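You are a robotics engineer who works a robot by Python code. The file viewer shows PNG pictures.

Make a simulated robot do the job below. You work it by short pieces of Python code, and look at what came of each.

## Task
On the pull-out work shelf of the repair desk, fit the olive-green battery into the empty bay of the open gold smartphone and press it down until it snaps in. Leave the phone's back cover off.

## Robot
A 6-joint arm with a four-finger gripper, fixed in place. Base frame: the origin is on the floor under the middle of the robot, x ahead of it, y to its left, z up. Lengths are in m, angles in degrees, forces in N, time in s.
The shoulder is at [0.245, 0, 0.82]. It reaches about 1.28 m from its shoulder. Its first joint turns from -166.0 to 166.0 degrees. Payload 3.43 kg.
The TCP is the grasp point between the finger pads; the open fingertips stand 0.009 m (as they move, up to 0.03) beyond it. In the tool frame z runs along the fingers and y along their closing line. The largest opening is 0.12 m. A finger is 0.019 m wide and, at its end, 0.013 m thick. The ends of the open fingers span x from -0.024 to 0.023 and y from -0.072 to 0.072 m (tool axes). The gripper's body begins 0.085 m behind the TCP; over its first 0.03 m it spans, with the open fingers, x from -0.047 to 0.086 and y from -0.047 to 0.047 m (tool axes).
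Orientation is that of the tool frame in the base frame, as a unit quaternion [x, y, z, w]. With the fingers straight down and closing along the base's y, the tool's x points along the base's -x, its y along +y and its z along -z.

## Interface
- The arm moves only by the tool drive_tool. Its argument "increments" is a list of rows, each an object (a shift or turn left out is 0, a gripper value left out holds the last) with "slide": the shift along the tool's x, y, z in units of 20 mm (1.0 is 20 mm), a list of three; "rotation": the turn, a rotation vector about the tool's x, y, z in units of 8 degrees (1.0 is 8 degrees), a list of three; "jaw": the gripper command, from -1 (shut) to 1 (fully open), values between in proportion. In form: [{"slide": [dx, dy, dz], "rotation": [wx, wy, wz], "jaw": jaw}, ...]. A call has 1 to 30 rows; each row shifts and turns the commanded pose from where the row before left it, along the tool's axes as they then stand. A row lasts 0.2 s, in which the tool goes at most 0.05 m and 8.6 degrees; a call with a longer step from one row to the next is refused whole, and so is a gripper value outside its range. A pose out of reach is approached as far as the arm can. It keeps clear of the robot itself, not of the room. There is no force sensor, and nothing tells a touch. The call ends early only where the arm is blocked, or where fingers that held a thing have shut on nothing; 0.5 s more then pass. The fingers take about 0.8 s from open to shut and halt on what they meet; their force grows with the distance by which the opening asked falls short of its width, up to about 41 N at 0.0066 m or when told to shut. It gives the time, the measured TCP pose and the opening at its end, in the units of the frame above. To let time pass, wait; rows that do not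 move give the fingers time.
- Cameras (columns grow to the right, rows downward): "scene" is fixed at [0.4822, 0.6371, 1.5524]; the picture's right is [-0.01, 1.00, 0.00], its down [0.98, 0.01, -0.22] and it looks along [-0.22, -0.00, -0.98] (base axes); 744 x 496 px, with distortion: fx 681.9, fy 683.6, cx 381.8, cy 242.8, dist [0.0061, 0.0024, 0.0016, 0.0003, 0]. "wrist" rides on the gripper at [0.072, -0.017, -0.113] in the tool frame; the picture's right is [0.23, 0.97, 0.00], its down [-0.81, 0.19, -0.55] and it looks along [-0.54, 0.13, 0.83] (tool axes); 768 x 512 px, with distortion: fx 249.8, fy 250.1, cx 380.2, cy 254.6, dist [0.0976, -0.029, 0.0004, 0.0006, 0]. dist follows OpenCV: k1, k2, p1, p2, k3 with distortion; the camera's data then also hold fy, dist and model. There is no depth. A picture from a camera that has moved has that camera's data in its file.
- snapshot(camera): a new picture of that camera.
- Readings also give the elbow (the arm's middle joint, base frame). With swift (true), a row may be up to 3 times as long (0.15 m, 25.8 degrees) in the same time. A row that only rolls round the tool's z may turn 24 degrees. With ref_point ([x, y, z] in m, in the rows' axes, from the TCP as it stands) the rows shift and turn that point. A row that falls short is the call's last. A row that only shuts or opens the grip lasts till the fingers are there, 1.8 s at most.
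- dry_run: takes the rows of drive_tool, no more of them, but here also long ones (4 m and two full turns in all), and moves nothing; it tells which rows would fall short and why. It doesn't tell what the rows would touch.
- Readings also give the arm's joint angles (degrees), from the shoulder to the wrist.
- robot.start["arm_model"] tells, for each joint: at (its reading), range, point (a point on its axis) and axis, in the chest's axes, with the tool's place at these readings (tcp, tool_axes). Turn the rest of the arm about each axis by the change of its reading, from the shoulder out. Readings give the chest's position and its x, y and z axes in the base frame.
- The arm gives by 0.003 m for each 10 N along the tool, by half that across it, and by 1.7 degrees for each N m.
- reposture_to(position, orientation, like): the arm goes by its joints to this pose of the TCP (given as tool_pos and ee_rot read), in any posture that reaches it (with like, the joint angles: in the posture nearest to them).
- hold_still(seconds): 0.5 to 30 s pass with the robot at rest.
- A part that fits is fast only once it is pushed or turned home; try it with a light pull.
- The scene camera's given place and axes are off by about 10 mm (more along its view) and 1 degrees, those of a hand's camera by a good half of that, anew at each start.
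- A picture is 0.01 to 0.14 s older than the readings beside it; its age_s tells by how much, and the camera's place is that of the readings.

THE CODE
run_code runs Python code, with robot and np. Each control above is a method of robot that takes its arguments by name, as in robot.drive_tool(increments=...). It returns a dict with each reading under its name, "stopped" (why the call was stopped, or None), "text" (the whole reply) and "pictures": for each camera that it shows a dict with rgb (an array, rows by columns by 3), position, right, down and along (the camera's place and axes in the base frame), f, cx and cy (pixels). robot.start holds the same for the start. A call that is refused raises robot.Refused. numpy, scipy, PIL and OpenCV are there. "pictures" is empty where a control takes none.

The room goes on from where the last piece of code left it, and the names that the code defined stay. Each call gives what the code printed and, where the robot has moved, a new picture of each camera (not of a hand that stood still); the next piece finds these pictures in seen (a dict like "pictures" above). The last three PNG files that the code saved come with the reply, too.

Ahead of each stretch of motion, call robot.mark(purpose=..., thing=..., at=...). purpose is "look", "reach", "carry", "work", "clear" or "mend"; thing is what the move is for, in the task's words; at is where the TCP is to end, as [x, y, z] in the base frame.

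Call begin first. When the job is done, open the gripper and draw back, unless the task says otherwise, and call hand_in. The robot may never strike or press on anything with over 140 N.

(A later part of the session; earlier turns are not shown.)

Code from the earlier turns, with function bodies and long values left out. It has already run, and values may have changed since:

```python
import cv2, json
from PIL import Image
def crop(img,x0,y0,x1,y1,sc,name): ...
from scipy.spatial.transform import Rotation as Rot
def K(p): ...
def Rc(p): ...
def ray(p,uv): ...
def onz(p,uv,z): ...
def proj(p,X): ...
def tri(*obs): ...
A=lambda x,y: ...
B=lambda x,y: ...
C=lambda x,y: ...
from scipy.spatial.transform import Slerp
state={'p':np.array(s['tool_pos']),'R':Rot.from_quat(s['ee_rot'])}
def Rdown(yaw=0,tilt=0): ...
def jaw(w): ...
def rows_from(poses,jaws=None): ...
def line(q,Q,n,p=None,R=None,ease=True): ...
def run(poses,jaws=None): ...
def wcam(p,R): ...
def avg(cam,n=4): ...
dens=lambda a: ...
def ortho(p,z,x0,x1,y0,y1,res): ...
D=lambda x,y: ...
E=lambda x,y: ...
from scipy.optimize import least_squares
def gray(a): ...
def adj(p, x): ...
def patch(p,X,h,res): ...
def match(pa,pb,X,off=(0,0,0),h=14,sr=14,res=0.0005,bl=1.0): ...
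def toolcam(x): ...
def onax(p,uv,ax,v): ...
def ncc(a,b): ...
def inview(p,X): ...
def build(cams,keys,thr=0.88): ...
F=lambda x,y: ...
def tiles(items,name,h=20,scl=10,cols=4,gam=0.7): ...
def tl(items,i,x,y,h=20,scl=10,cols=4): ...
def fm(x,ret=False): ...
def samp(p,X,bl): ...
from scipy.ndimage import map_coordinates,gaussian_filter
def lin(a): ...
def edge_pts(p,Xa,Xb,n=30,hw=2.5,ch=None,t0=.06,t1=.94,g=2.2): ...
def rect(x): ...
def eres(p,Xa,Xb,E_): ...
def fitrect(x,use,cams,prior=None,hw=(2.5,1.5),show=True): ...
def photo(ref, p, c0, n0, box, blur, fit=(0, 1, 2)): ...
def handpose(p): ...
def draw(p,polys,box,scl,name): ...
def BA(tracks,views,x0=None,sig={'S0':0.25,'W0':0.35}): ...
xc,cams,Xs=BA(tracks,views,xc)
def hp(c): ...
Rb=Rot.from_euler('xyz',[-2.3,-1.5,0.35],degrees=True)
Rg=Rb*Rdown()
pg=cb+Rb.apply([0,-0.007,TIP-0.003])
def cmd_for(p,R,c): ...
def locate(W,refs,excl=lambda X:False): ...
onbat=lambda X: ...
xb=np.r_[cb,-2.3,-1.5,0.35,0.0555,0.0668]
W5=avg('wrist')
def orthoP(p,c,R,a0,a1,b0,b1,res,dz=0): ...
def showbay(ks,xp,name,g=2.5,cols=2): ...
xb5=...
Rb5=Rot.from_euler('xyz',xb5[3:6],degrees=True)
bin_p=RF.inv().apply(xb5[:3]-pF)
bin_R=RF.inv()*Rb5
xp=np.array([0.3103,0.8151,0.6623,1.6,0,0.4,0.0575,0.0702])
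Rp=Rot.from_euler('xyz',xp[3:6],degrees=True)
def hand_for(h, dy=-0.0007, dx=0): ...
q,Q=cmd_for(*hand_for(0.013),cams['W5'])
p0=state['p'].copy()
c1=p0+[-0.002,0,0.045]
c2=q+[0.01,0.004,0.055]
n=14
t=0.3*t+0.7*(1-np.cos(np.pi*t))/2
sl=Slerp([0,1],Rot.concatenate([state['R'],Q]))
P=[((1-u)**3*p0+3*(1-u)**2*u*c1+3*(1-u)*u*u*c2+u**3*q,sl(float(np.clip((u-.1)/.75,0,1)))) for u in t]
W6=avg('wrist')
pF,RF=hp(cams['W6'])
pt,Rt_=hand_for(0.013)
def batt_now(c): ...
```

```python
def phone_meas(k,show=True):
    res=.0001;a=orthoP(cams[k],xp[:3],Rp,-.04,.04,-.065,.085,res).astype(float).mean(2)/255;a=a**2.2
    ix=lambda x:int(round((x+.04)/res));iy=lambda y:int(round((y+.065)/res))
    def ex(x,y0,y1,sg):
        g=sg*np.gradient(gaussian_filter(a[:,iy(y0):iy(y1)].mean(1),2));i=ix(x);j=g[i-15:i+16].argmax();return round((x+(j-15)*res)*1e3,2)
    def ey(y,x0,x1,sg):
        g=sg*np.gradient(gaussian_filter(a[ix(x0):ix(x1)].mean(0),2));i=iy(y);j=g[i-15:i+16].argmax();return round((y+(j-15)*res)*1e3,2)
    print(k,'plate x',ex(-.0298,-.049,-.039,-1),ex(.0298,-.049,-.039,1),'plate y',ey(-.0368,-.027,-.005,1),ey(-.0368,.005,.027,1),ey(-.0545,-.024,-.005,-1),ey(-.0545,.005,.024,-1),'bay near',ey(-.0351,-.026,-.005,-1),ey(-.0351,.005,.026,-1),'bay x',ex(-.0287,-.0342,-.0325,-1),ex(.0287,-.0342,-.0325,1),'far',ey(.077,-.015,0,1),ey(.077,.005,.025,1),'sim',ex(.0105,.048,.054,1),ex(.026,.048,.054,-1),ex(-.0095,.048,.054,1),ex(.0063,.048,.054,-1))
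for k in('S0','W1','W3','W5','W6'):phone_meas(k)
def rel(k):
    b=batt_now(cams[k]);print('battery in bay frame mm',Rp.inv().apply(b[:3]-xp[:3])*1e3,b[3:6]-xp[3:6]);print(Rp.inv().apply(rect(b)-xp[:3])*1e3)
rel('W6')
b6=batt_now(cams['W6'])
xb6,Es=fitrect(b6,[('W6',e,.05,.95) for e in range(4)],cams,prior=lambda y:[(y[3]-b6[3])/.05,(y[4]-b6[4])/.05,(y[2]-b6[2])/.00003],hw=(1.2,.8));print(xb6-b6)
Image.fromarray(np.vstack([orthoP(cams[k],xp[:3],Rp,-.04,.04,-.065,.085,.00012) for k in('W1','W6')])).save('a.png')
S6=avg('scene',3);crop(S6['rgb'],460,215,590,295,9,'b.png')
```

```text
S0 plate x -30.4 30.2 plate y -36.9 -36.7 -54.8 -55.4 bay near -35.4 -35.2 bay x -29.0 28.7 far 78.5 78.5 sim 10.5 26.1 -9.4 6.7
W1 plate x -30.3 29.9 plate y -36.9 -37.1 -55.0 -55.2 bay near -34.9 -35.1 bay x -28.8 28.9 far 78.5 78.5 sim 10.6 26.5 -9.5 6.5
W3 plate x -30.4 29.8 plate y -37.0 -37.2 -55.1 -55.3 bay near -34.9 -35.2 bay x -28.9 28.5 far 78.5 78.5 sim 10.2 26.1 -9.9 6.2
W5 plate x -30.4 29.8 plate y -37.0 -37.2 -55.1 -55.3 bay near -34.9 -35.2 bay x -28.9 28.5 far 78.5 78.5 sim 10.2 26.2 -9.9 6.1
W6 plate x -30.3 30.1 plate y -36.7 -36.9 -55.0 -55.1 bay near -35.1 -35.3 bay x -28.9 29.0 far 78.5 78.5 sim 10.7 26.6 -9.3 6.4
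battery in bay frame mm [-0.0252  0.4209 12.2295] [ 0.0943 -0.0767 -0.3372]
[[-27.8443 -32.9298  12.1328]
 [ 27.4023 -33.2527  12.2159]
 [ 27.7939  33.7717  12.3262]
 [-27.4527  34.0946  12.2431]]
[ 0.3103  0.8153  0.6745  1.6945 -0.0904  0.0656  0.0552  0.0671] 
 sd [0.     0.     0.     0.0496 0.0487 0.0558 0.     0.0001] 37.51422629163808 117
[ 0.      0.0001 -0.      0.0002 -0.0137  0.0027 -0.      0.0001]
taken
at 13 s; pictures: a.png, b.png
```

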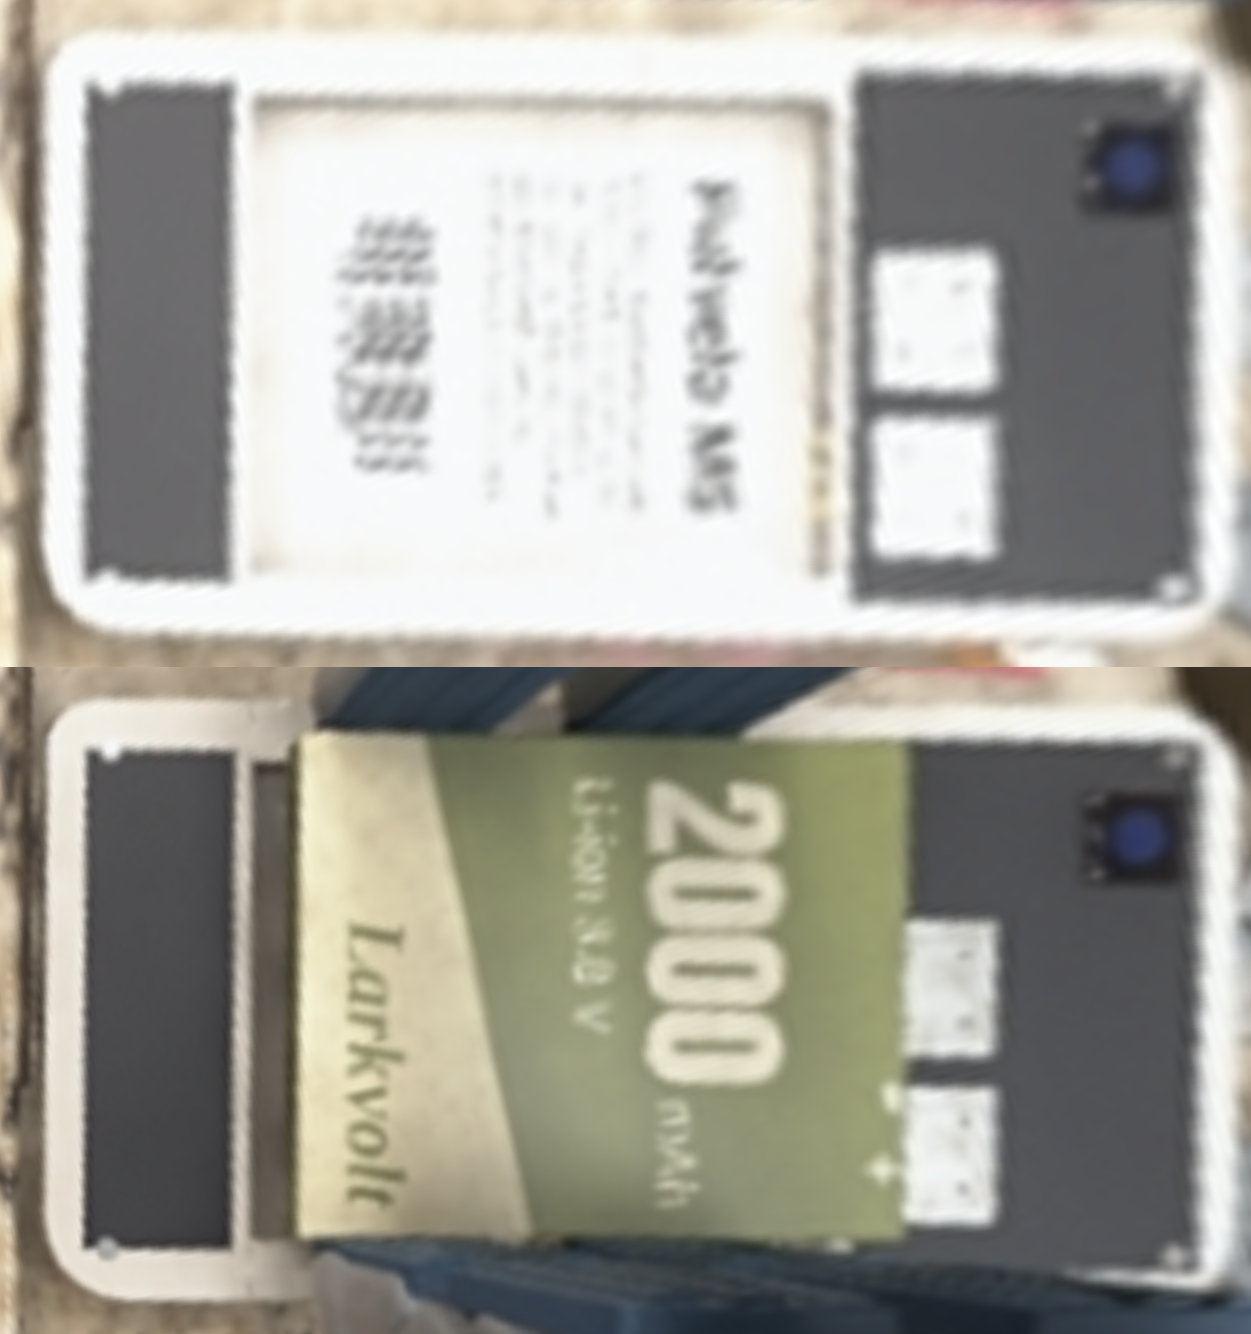

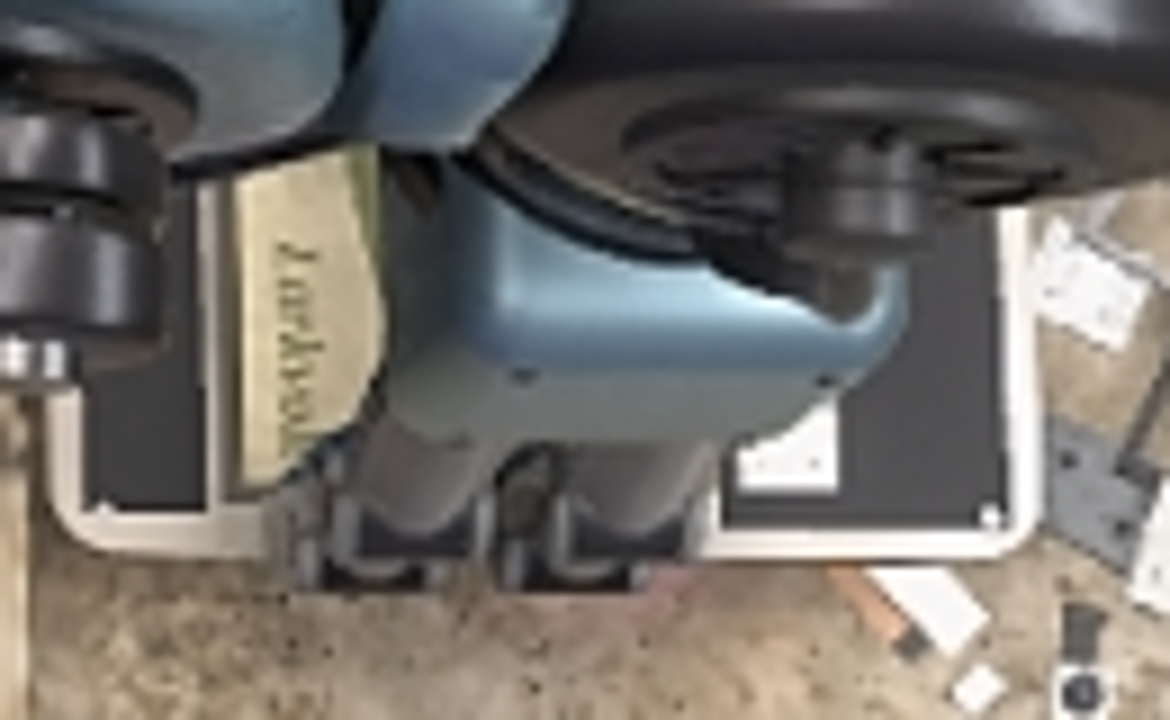

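```python
q=state['p']+Rp.apply([0.0001,-0.001,-0.0058]);Q=Rot.from_euler('z',0.1,degrees=True)*state['R']
robot.mark(purpose='carry',thing='olive-green battery',at=q.round(4).tolist())
r7=run(line(q,Q,3))
def locate2(W,ref):
    # place a new wrist view against a nearby one, by what lies round the bay
    c=adj(W,xc[6:12]);o=[]
    for X in Xs:
        if not inview(c,X) or not inview(ref,X) or onbat(X) or (abs(X[0]-xp[0])<.036 and -.04<X[1]-xp[1]<.048):continue
        u=proj(ref,X)[0]
        if u[1]>320 or (u[1]>180 and (262<u[0]<345 or 415<u[0]<525)):continue
        v,cc=match(ref,c,X,h=12,sr=8,bl=1.0)
        if cc>0.93:o.append((X,v))
    X=np.array([a for a,b in o]);U=np.array([b for a,b in o])
    def f(y):
        e=(proj(adj(c,y),X)-U).ravel()/.2;return np.r_[np.sign(e)*np.sqrt(2*np.log1p(e*e/2)),y/([.001]*3+[.002]*3)]
    r=least_squares(f,np.zeros(6),x_scale=.001);print('located',len(o),r.x,np.median(np.abs(r.fun))*.2);return adj(c,r.x)
def look(k,ref='W6'):
    W=avg('wrist',3);cams[k]=locate2(W,cams[ref]);phone_meas(k);rel(k)
    draw(cams[k],[(rect(batt_now(cams[k])),(255,0,0)),(rect(xp),(0,0,255))],(290,140,480,310),6,'a.png')
look('W7')
```

```text
clock: 14.3
tool_pos: [0.3095, 0.8059, 0.7006]
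ee_rot: [0.708, -0.706, -0.009, -0.009]
gripper_width: 0.056
joint angles: [-86.3, 41.9, 0.0, 123.4, -0.8, 88.4, -3.8]
elbow: [0.2687, 0.3322, 1.1908]
joints allow a turn about the tool's z of: [170.0, -160.0]
chest position: [0.2563, -0.0002, 0.8173]
chest axes: [[0.9999, 0.0, -0.0132], [0.0, 1.0, -0.0001], [0.0132, 0.0001, 0.9999]]
stopped None err mm [-1.9171 -1.3948  0.2455] deg [-0.0611  0.1522 -0.1604]
taken
located 65 [-0.0013  0.0003 -0.001   0.0001  0.0009  0.0001] 0.0887192816220077
W7 plate x -30.3 30.1 plate y -36.7 -36.9 -55.0 -55.2 bay near -35.1 -35.3 bay x -29.2 28.8 far 78.5 78.5 sim 10.7 26.5 -9.3 6.4
battery in bay frame mm [-0.266  -0.9918  6.5992] [ 0.1104 -0.0596 -0.3394]
[[-28.0867 -34.3413   6.5013]
 [ 27.1599 -34.6668   6.5679]
 [ 27.5546  32.3576   6.697 ]
 [-27.692   32.6831   6.6305]]
at 14 s; pictures: scene, wrist, a.png
```

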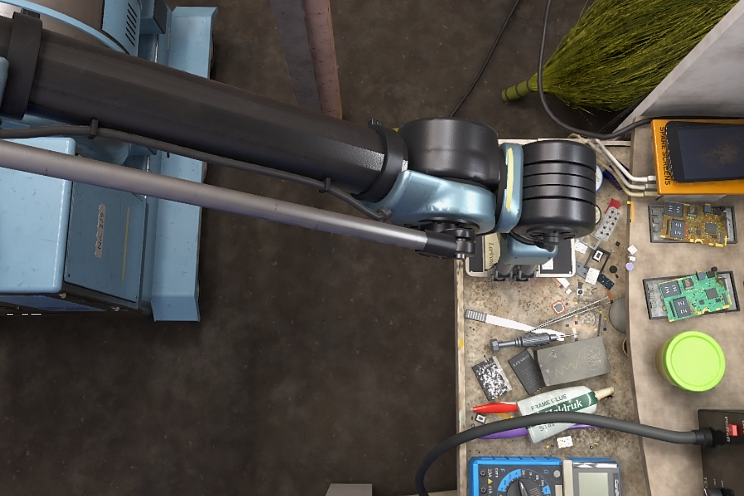

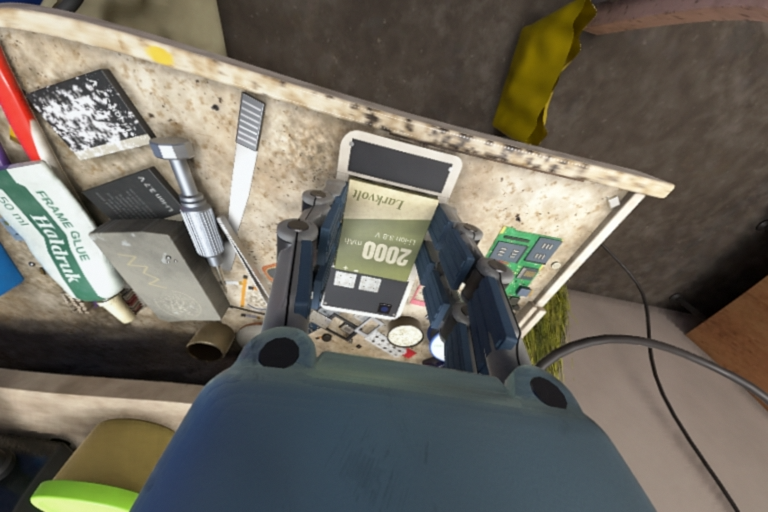

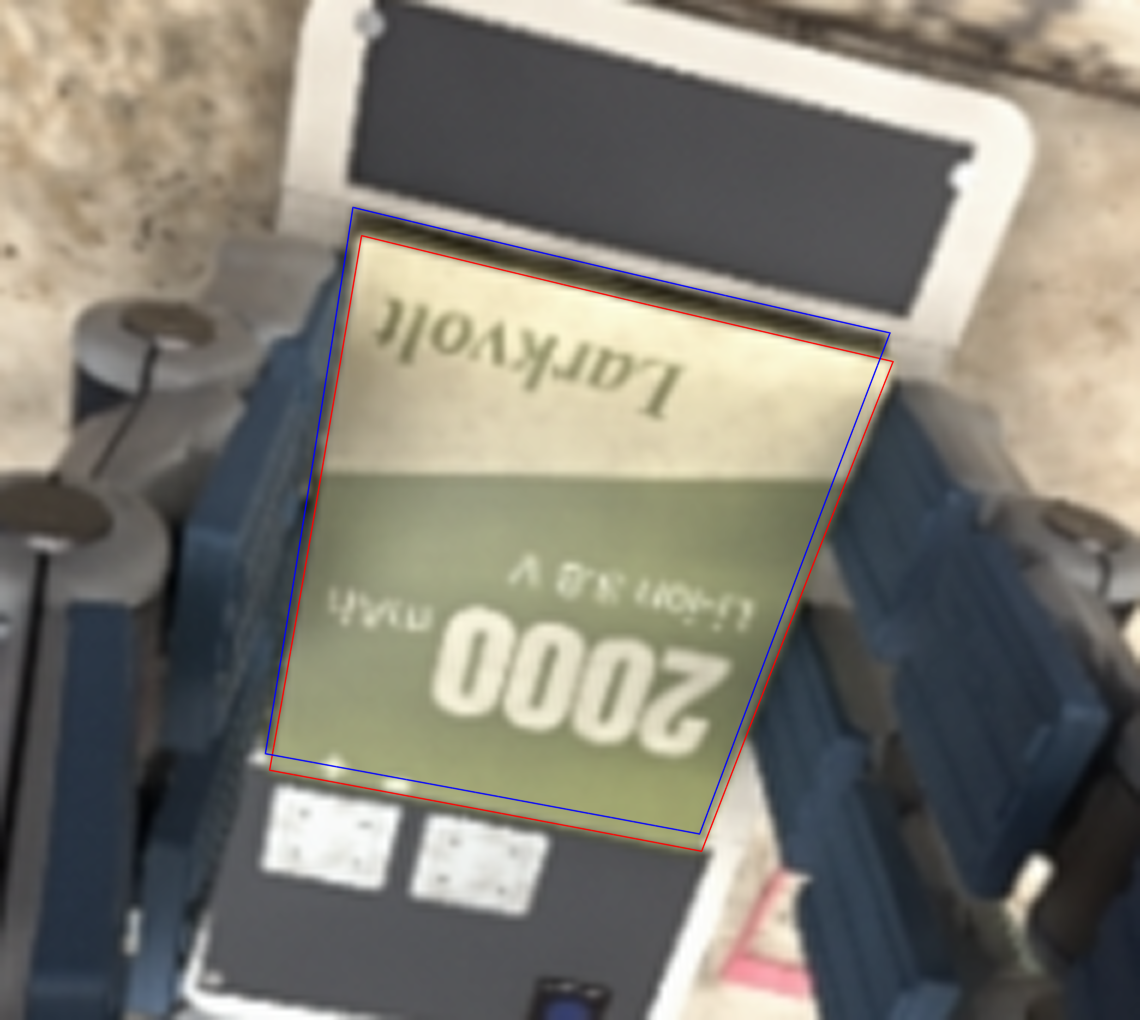

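```python
p0=state['p'].copy();Q=state['R']
P=[(p0+Rp.apply(np.array(d)*1e-3),Q) for d in([.25,.6,-.5],[.35,.8,-1.5],[.4,.85,-2.7],[.4,.85,-3.7])]
robot.mark(purpose='carry',thing='olive-green battery',at=P[-1][0].round(4).tolist())
r8=run(P);look('W8')
def slip(k):
    b=batt_now(cams[k]);x,_=fitrect(b,[(k,e,.05,.95) for e in range(4)],cams,prior=lambda y:[(y[3]-b[3])/.05,(y[4]-b[4])/.05,(y[2]-b[2])/.00003],hw=(1.2,.8),show=False);print('slip',(x-b)*[1e3,1e3,1e3,1,1,1,1e3,1e3])
slip('W8')
S8=avg('scene',3);crop(S8['rgb'],460,215,590,295,9,'b.png')
```

```text
clock: 15.1
tool_pos: [0.3095, 0.8065, 0.6987]
ee_rot: [0.708, -0.706, -0.009, -0.009]
gripper_width: 0.056
joint angles: [-86.3, 42.0, 0.0, 123.5, -0.8, 88.4, -3.8]
elbow: [0.2674, 0.3338, 1.1902]
joints allow a turn about the tool's z of: [170.0, -160.0]
chest position: [0.2563, -0.0002, 0.8173]
chest axes: [[0.9999, 0.0, -0.0132], [0.0, 1.0, -0.0001], [0.0132, 0.0001, 0.9999]]
stopped None err mm [-2.3104 -1.7506  2.0203] deg [-0.0611  0.1522 -0.1604]
taken
located 65 [-0.0001  0.0003 -0.0007 -0.0006  0.0001 -0.0002] 0.09084065739751866
W8 plate x -30.3 29.9 plate y -36.8 -37.0 -55.0 -55.2 bay near -35.1 -35.3 bay x -29.1 28.8 far 78.5 78.5 sim 10.7 26.5 -9.4 6.4
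battery in bay frame mm [-0.7425 -0.4826  4.4814] [ 0.169  -0.0368 -0.3514]
[[-28.5705 -33.8258   4.3601]
 [ 26.676  -34.1635   4.4051]
 [ 27.0855  32.8606   4.6028]
 [-28.161   33.1983   4.5578]]
slip [ 0.0195  0.3175 -0.     -0.0043 -0.0137 -0.0577  0.033   0.4897]
taken
at 15 s; pictures: scene, wrist, a.png, b.png
```

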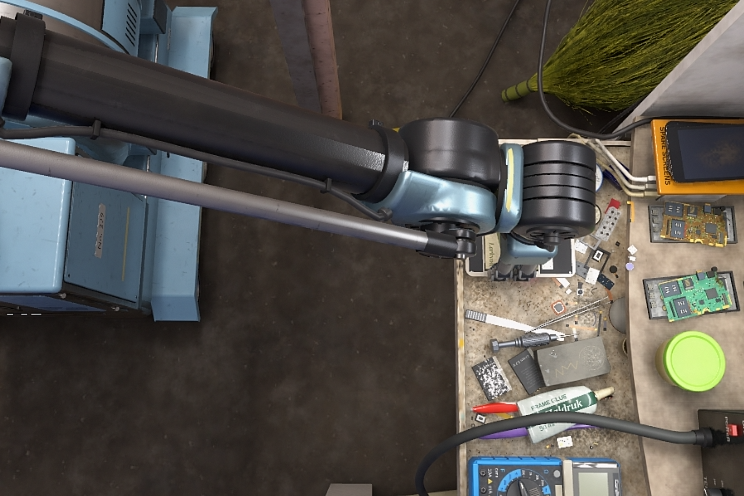

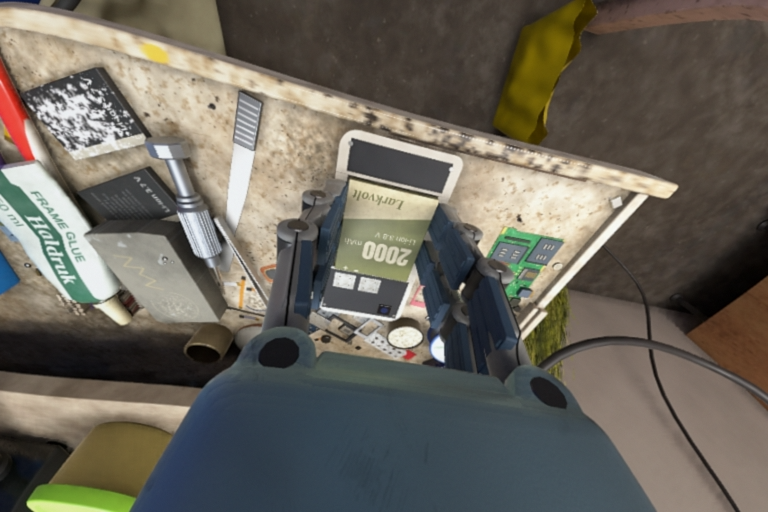

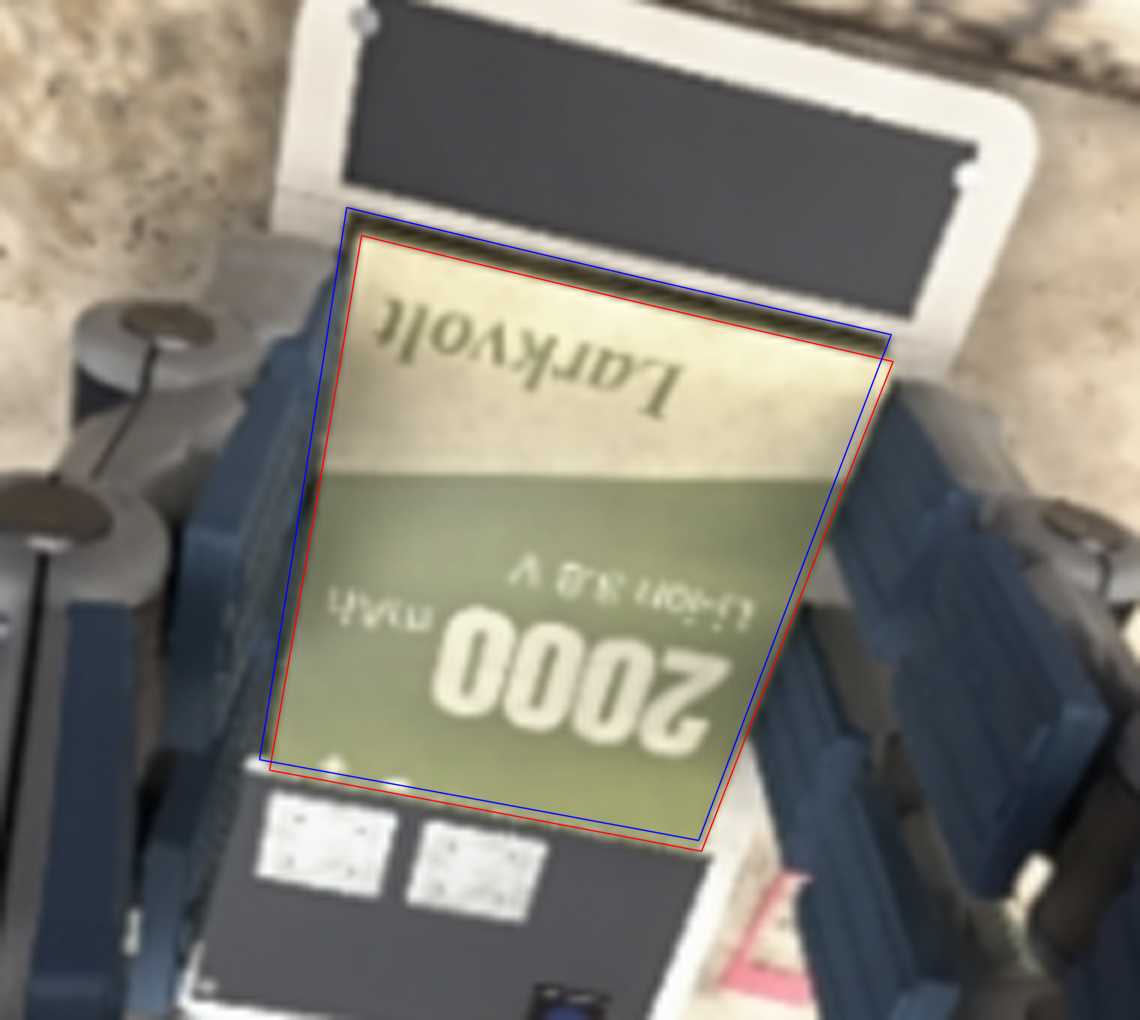

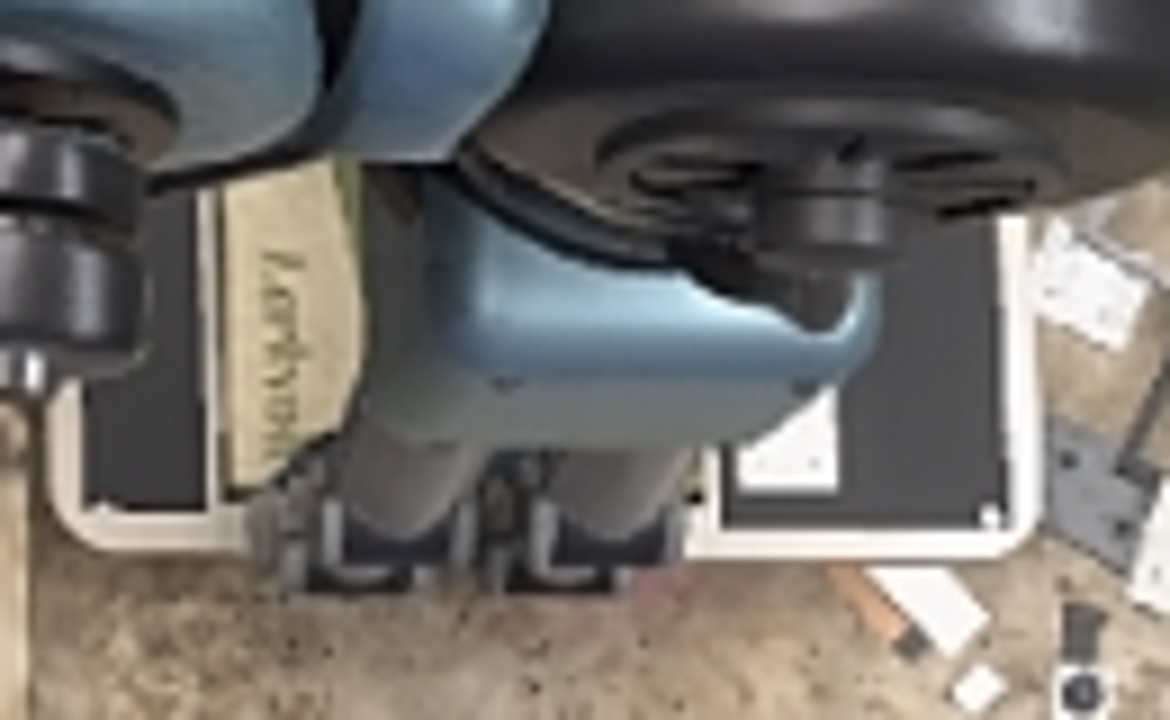

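```python
p0=state['p'].copy();Q=state['R']
P=[(p0+Rp.apply(np.array(d)*1e-3),Q) for d in([.5,.05,0],[.9,.1,-.2],[.9,.1,-.2])]
robot.mark(purpose='carry',thing='olive-green battery',at=P[-1][0].round(4).tolist())
r9=run(P);look('W9');slip('W9')
```

```text
clock: 15.8
tool_pos: [0.3093, 0.8084, 0.6986]
ee_rot: [0.708, -0.706, -0.008, -0.008]
gripper_width: 0.056
joint angles: [-86.3, 42.2, 0.0, 123.4, -0.7, 88.6, -3.9]
elbow: [0.2686, 0.3335, 1.1874]
joints allow a turn about the tool's z of: [170.0, -160.0]
chest position: [0.2563, -0.0003, 0.8173]
chest axes: [[0.9999, 0.0, -0.0132], [0.0, 1.0, 0.0], [0.0132, 0.0, 0.9999]]
stopped None err mm [-3.4097  0.0376  2.1175] deg [-0.2232  0.1517 -0.1606]
taken
located 65 [-0.0014 -0.0013 -0.0008  0.0007  0.0005  0.0012] 0.07713224868661789
W9 plate x -30.4 29.8 plate y -36.3 -36.5 -54.6 -54.7 bay near -34.7 -34.8 bay x -29.1 28.7 far 78.5 78.5 sim 10.6 26.3 -9.4 6.3
battery in bay frame mm [-0.8096  0.3812  4.2282] [-0.0548  0.0662 -0.2961]
[[-28.6072 -32.9876   4.2882]
 [ 26.6396 -33.2748   4.2323]
 [ 26.988   33.7499   4.1682]
 [-28.2588  34.0371   4.2241]]
slip [ 0.0272  0.06   -0.     -0.0018 -0.0017 -0.0637  0.0072 -0.0514]
at 16 s; pictures: scene, wrist, a.png
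```

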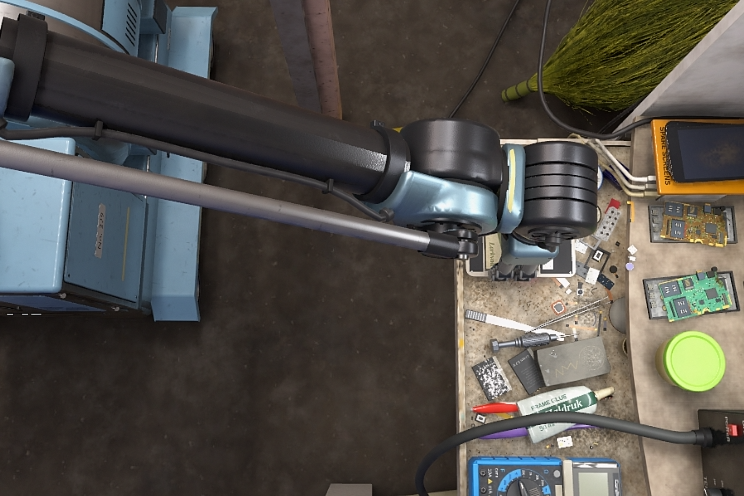

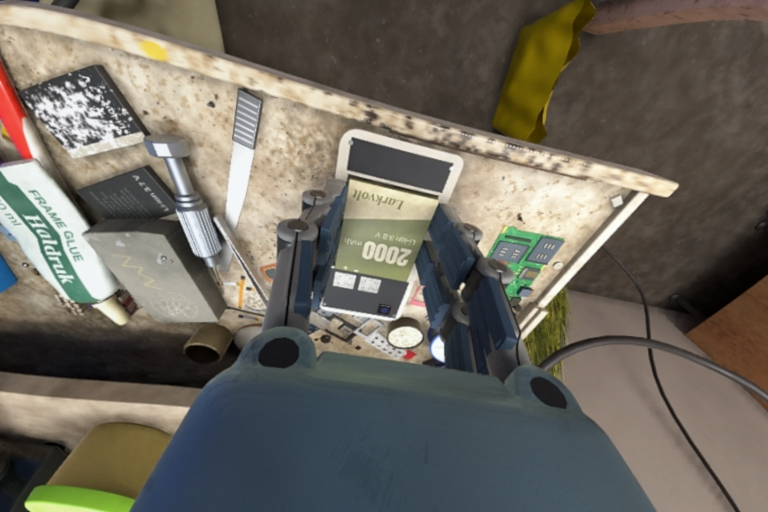

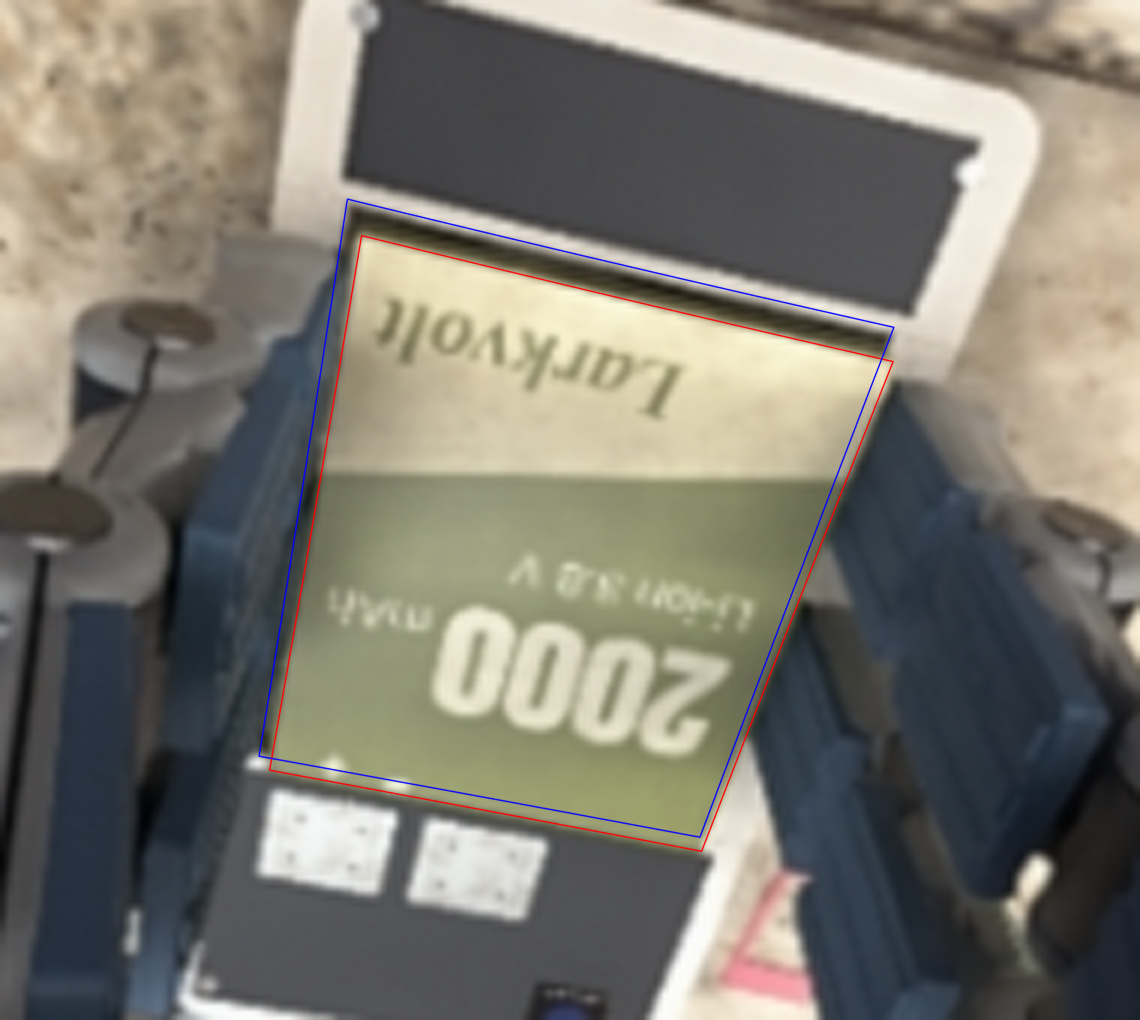

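```python
p0=state['p'].copy();Q=state['R']
P=[(p0+Rp.apply(np.array(d)*1e-3),Q) for d in([.25,-.1,.4],[.5,-.2,.6],[.6,-.2,.6])]
robot.mark(purpose='carry',thing='olive-green battery',at=P[-1][0].round(4).tolist())
r10=run(P);look('W10');slip('W10')
```

```text
clock: 16.6
tool_pos: [0.3107, 0.8074, 0.6981]
ee_rot: [0.708, -0.706, -0.009, -0.009]
gripper_width: 0.056
joint angles: [-86.2, 42.2, 0.0, 123.4, -0.7, 88.5, -3.9]
elbow: [0.2686, 0.3335, 1.1874]
joints allow a turn about the tool's z of: [170.0, -160.0]
chest position: [0.2563, -0.0002, 0.8173]
chest axes: [[0.9999, 0.0, -0.0132], [0.0, 1.0, 0.0], [0.0132, 0.0, 0.9999]]
stopped None err mm [-2.6112 -0.7499  1.0233] deg [-0.0611  0.1522 -0.1604]
taken
located 65 [-0.0005 -0.0001  0.0002  0.0007  0.0001 -0.0002] 0.07549744672221466
W10 plate x -29.9 30.4 plate y -36.3 -36.4 -54.5 -54.6 bay near -34.6 -34.7 bay x -28.7 29.2 far 78.5 78.5 sim 10.7 26.5 -9.3 6.4
battery in bay frame mm [0.3694 0.5406 4.299 ] [-0.0001  0.0251 -0.3202]
[[-27.4415 -32.8171   4.3068]
 [ 27.8052 -33.1264   4.2913]
 [ 28.1804  33.8982   4.2912]
 [-27.0663  34.2075   4.3068]]
slip [-0.0062  0.0523 -0.     -0.0067  0.0071 -0.0159 -0.0306 -0.0572]
at 17 s; pictures: scene, wrist, a.png
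```

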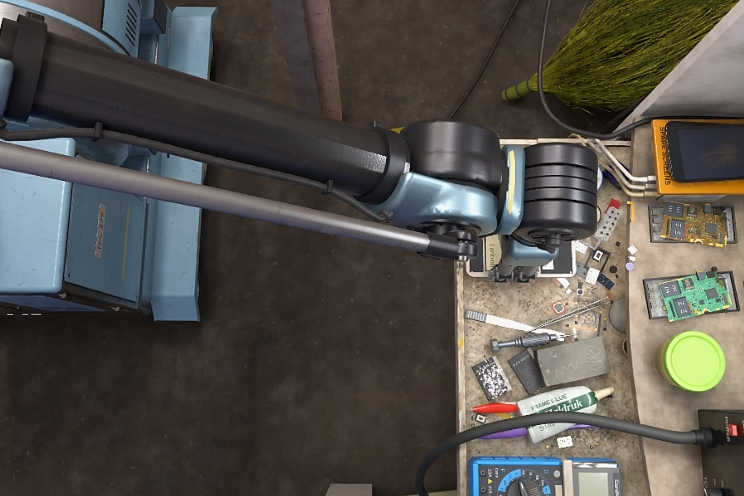

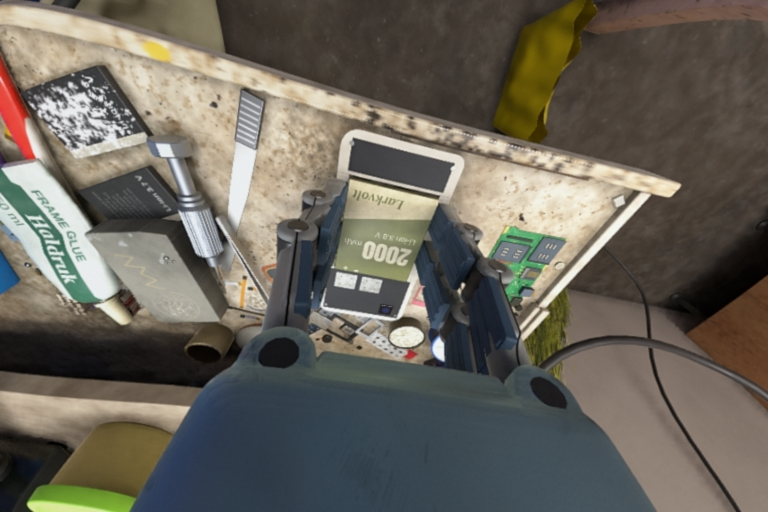

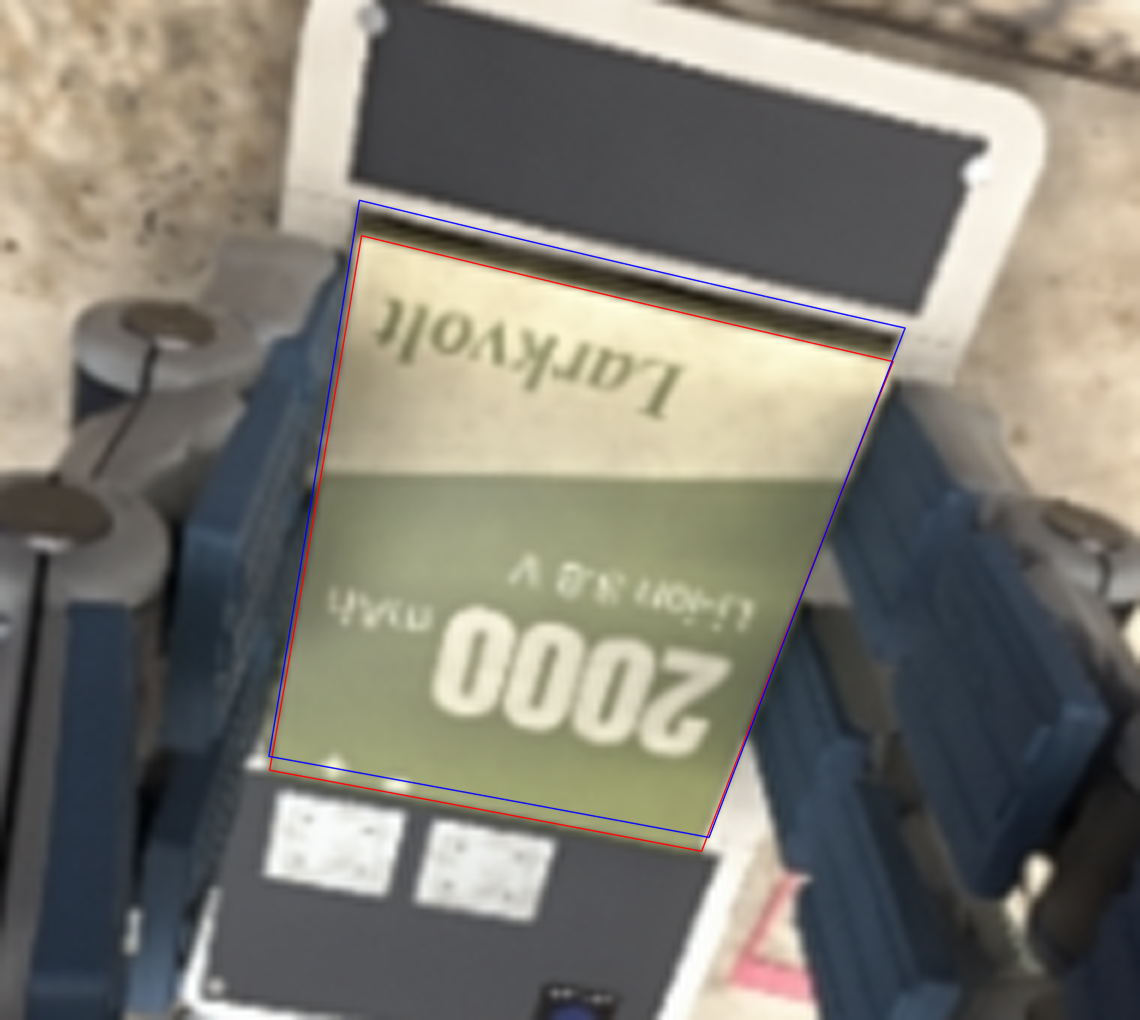

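```python
p0=state['p'].copy();Q=state['R']
P=[(p0+Rp.apply(np.array(d)*1e-3),Q) for d in([-.1,-.05,-.7],[-.2,-.1,-1.4],[-.3,-.15,-2.0],[-.3,-.15,-2.0])]
robot.mark(purpose='carry',thing='olive-green battery',at=P[-1][0].round(4).tolist())
r11=run(P);look('W11');slip('W11')
S11=avg('scene',3);crop(S11['rgb'],460,215,590,295,9,'b.png')
```

```text
clock: 17.5
tool_pos: [0.3107, 0.8074, 0.698]
ee_rot: [0.708, -0.706, -0.008, -0.009]
gripper_width: 0.056
joint angles: [-86.2, 42.2, 0.0, 123.4, -0.7, 88.5, -3.9]
elbow: [0.2686, 0.3335, 1.1874]
joints allow a turn about the tool's z of: [170.0, -160.0]
chest position: [0.2563, -0.0003, 0.8173]
chest axes: [[0.9999, 0.0, -0.0132], [0.0, 1.0, 0.0001], [0.0132, -0.0001, 0.9999]]
stopped None err mm [-2.3118 -0.6537  2.9267] deg [-0.1419  0.0709 -0.1615]
taken
located 65 [-0.0009 -0.0004  0.0001 -0.0003 -0.0003 -0.0003] 0.0719450397474002
W11 plate x -29.7 30.6 plate y -36.4 -36.4 -54.6 -54.7 bay near -34.7 -34.7 bay x -28.5 29.4 far 78.5 78.5 sim 10.8 26.6 -9.2 6.5
battery in bay frame mm [0.8344 0.4781 4.2289] [-0.0022  0.0394 -0.3487]
[[-26.9934 -32.8655   4.2445]
 [ 28.2532 -33.2026   4.2158]
 [ 28.6622  33.8218   4.2133]
 [-26.5844  34.1589   4.2419]]
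slip [-0.0456  0.0535 -0.      0.0035  0.0099  0.0122  0.041  -0.0543]
taken
at 18 s; pictures: scene, wrist, a.png, b.png
```

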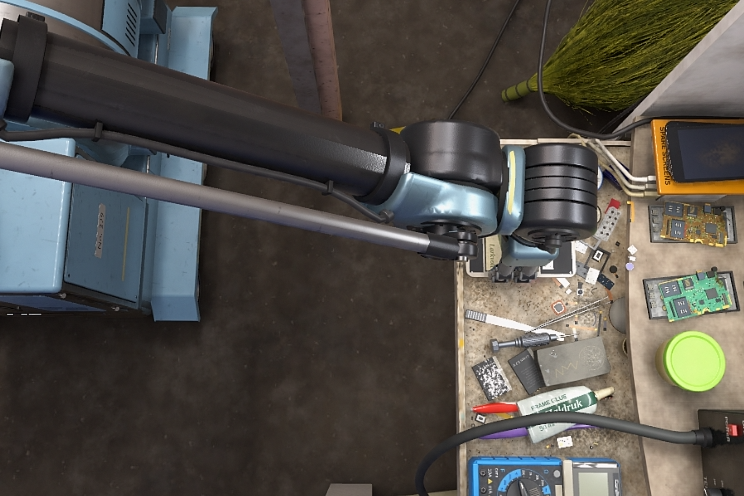

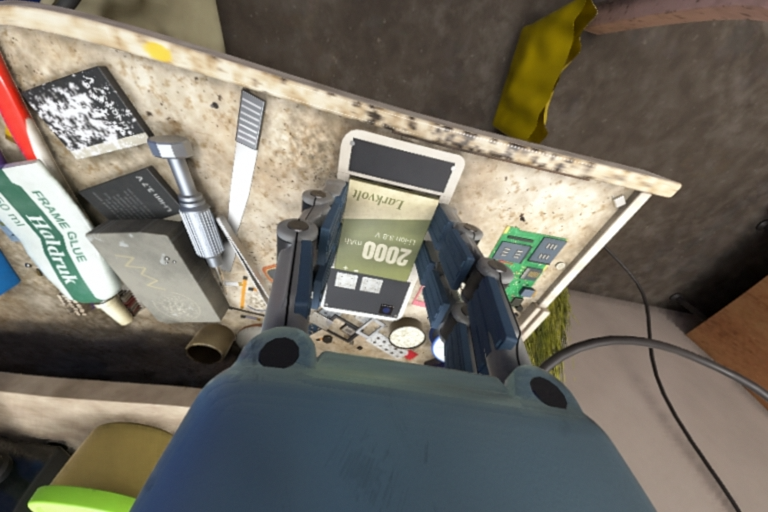

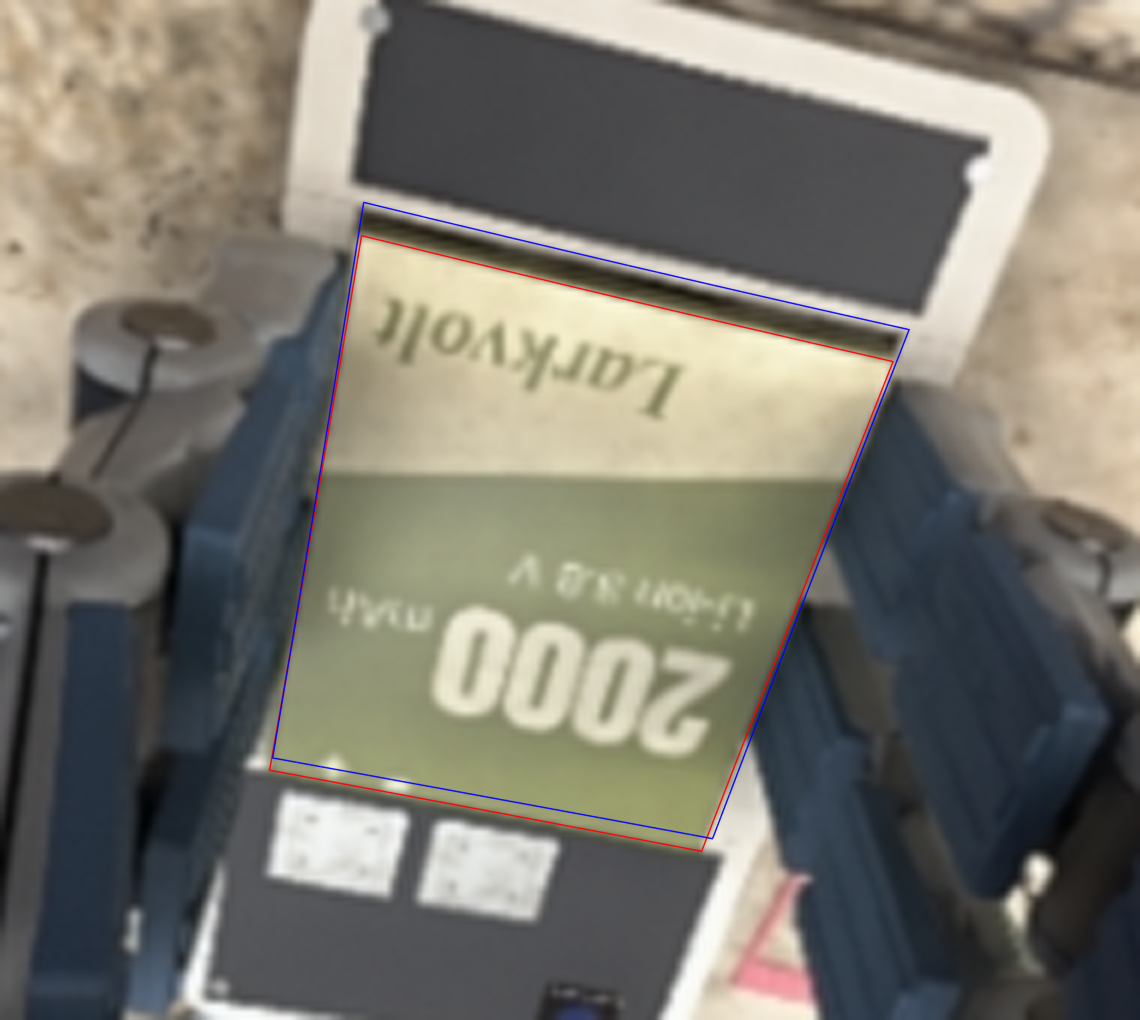

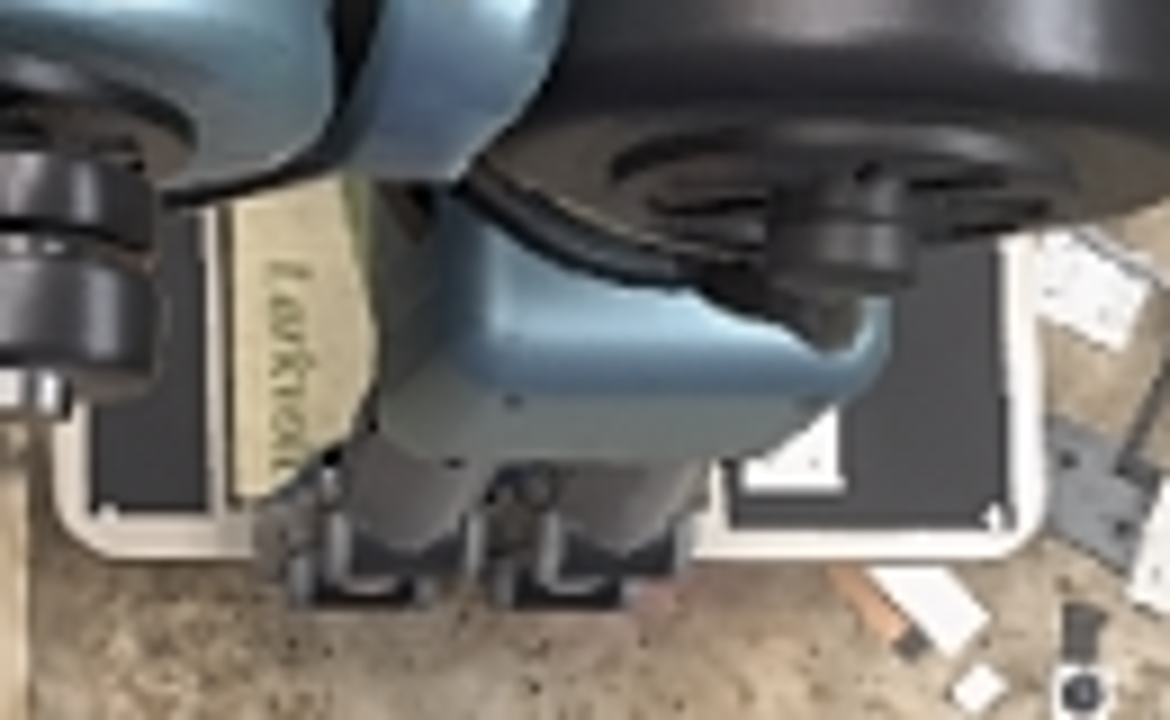

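```python
p0=state['p'].copy();Q=state['R']
P=[(p0+Rp.apply(np.array(d)*1e-3),Q) for d in([-.5,0,1.2],[-.5,0,1.2],[-.5,0,1.2])]
robot.mark(purpose='clear',thing='olive-green battery',at=P[-1][0].round(4).tolist())
r12=run(P,[None,jaw(0.062),jaw(0.062)]);look('W12')
S12=avg('scene',3);crop(S12['rgb'],460,215,590,295,9,'b.png');crop(cams['W12']['rgb'],290,140,480,310,6,'c.png')
```

```text
clock: 18.6
tool_pos: [0.3109, 0.8075, 0.6978]
ee_rot: [0.711, -0.704, -0.008, -0.008]
gripper_width: 0.0626
joint angles: [-86.2, 42.1, 0.0, 123.6, -0.6, 88.5, -4.4]
elbow: [0.2686, 0.3335, 1.1874]
joints allow a turn about the tool's z of: [170.0, -160.0]
chest position: [0.2563, -0.0003, 0.8173]
chest axes: [[0.9999, 0.0, -0.0132], [0.0, 1.0, 0.0], [0.0132, 0.0, 0.9999]]
stopped None err mm [-1.6121 -0.5168  1.5272] deg [-0.2246  0.1463  0.2442]
taken
located 64 [ 0.0005  0.0005 -0.0005 -0.0004  0.0014  0.0003] 0.08870415943759898
W12 plate x -30.0 30.3 plate y -36.4 -36.5 -54.7 -54.7 bay near -34.8 -34.8 bay x -28.8 29.2 far 78.5 78.5 sim 10.5 26.2 -9.5 6.2
battery in bay frame mm [ 0.6999 -0.659   3.3426] [0.0213 0.0774 0.1451]
[[-26.8402 -34.2406   3.3693]
 [ 28.4071 -34.1028   3.2908]
 [ 28.2401  32.9226   3.3158]
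 [-27.0073  32.7849   3.3943]]
taken
at 19 s; pictures: scene, wrist, a.png, b.png, c.png
```

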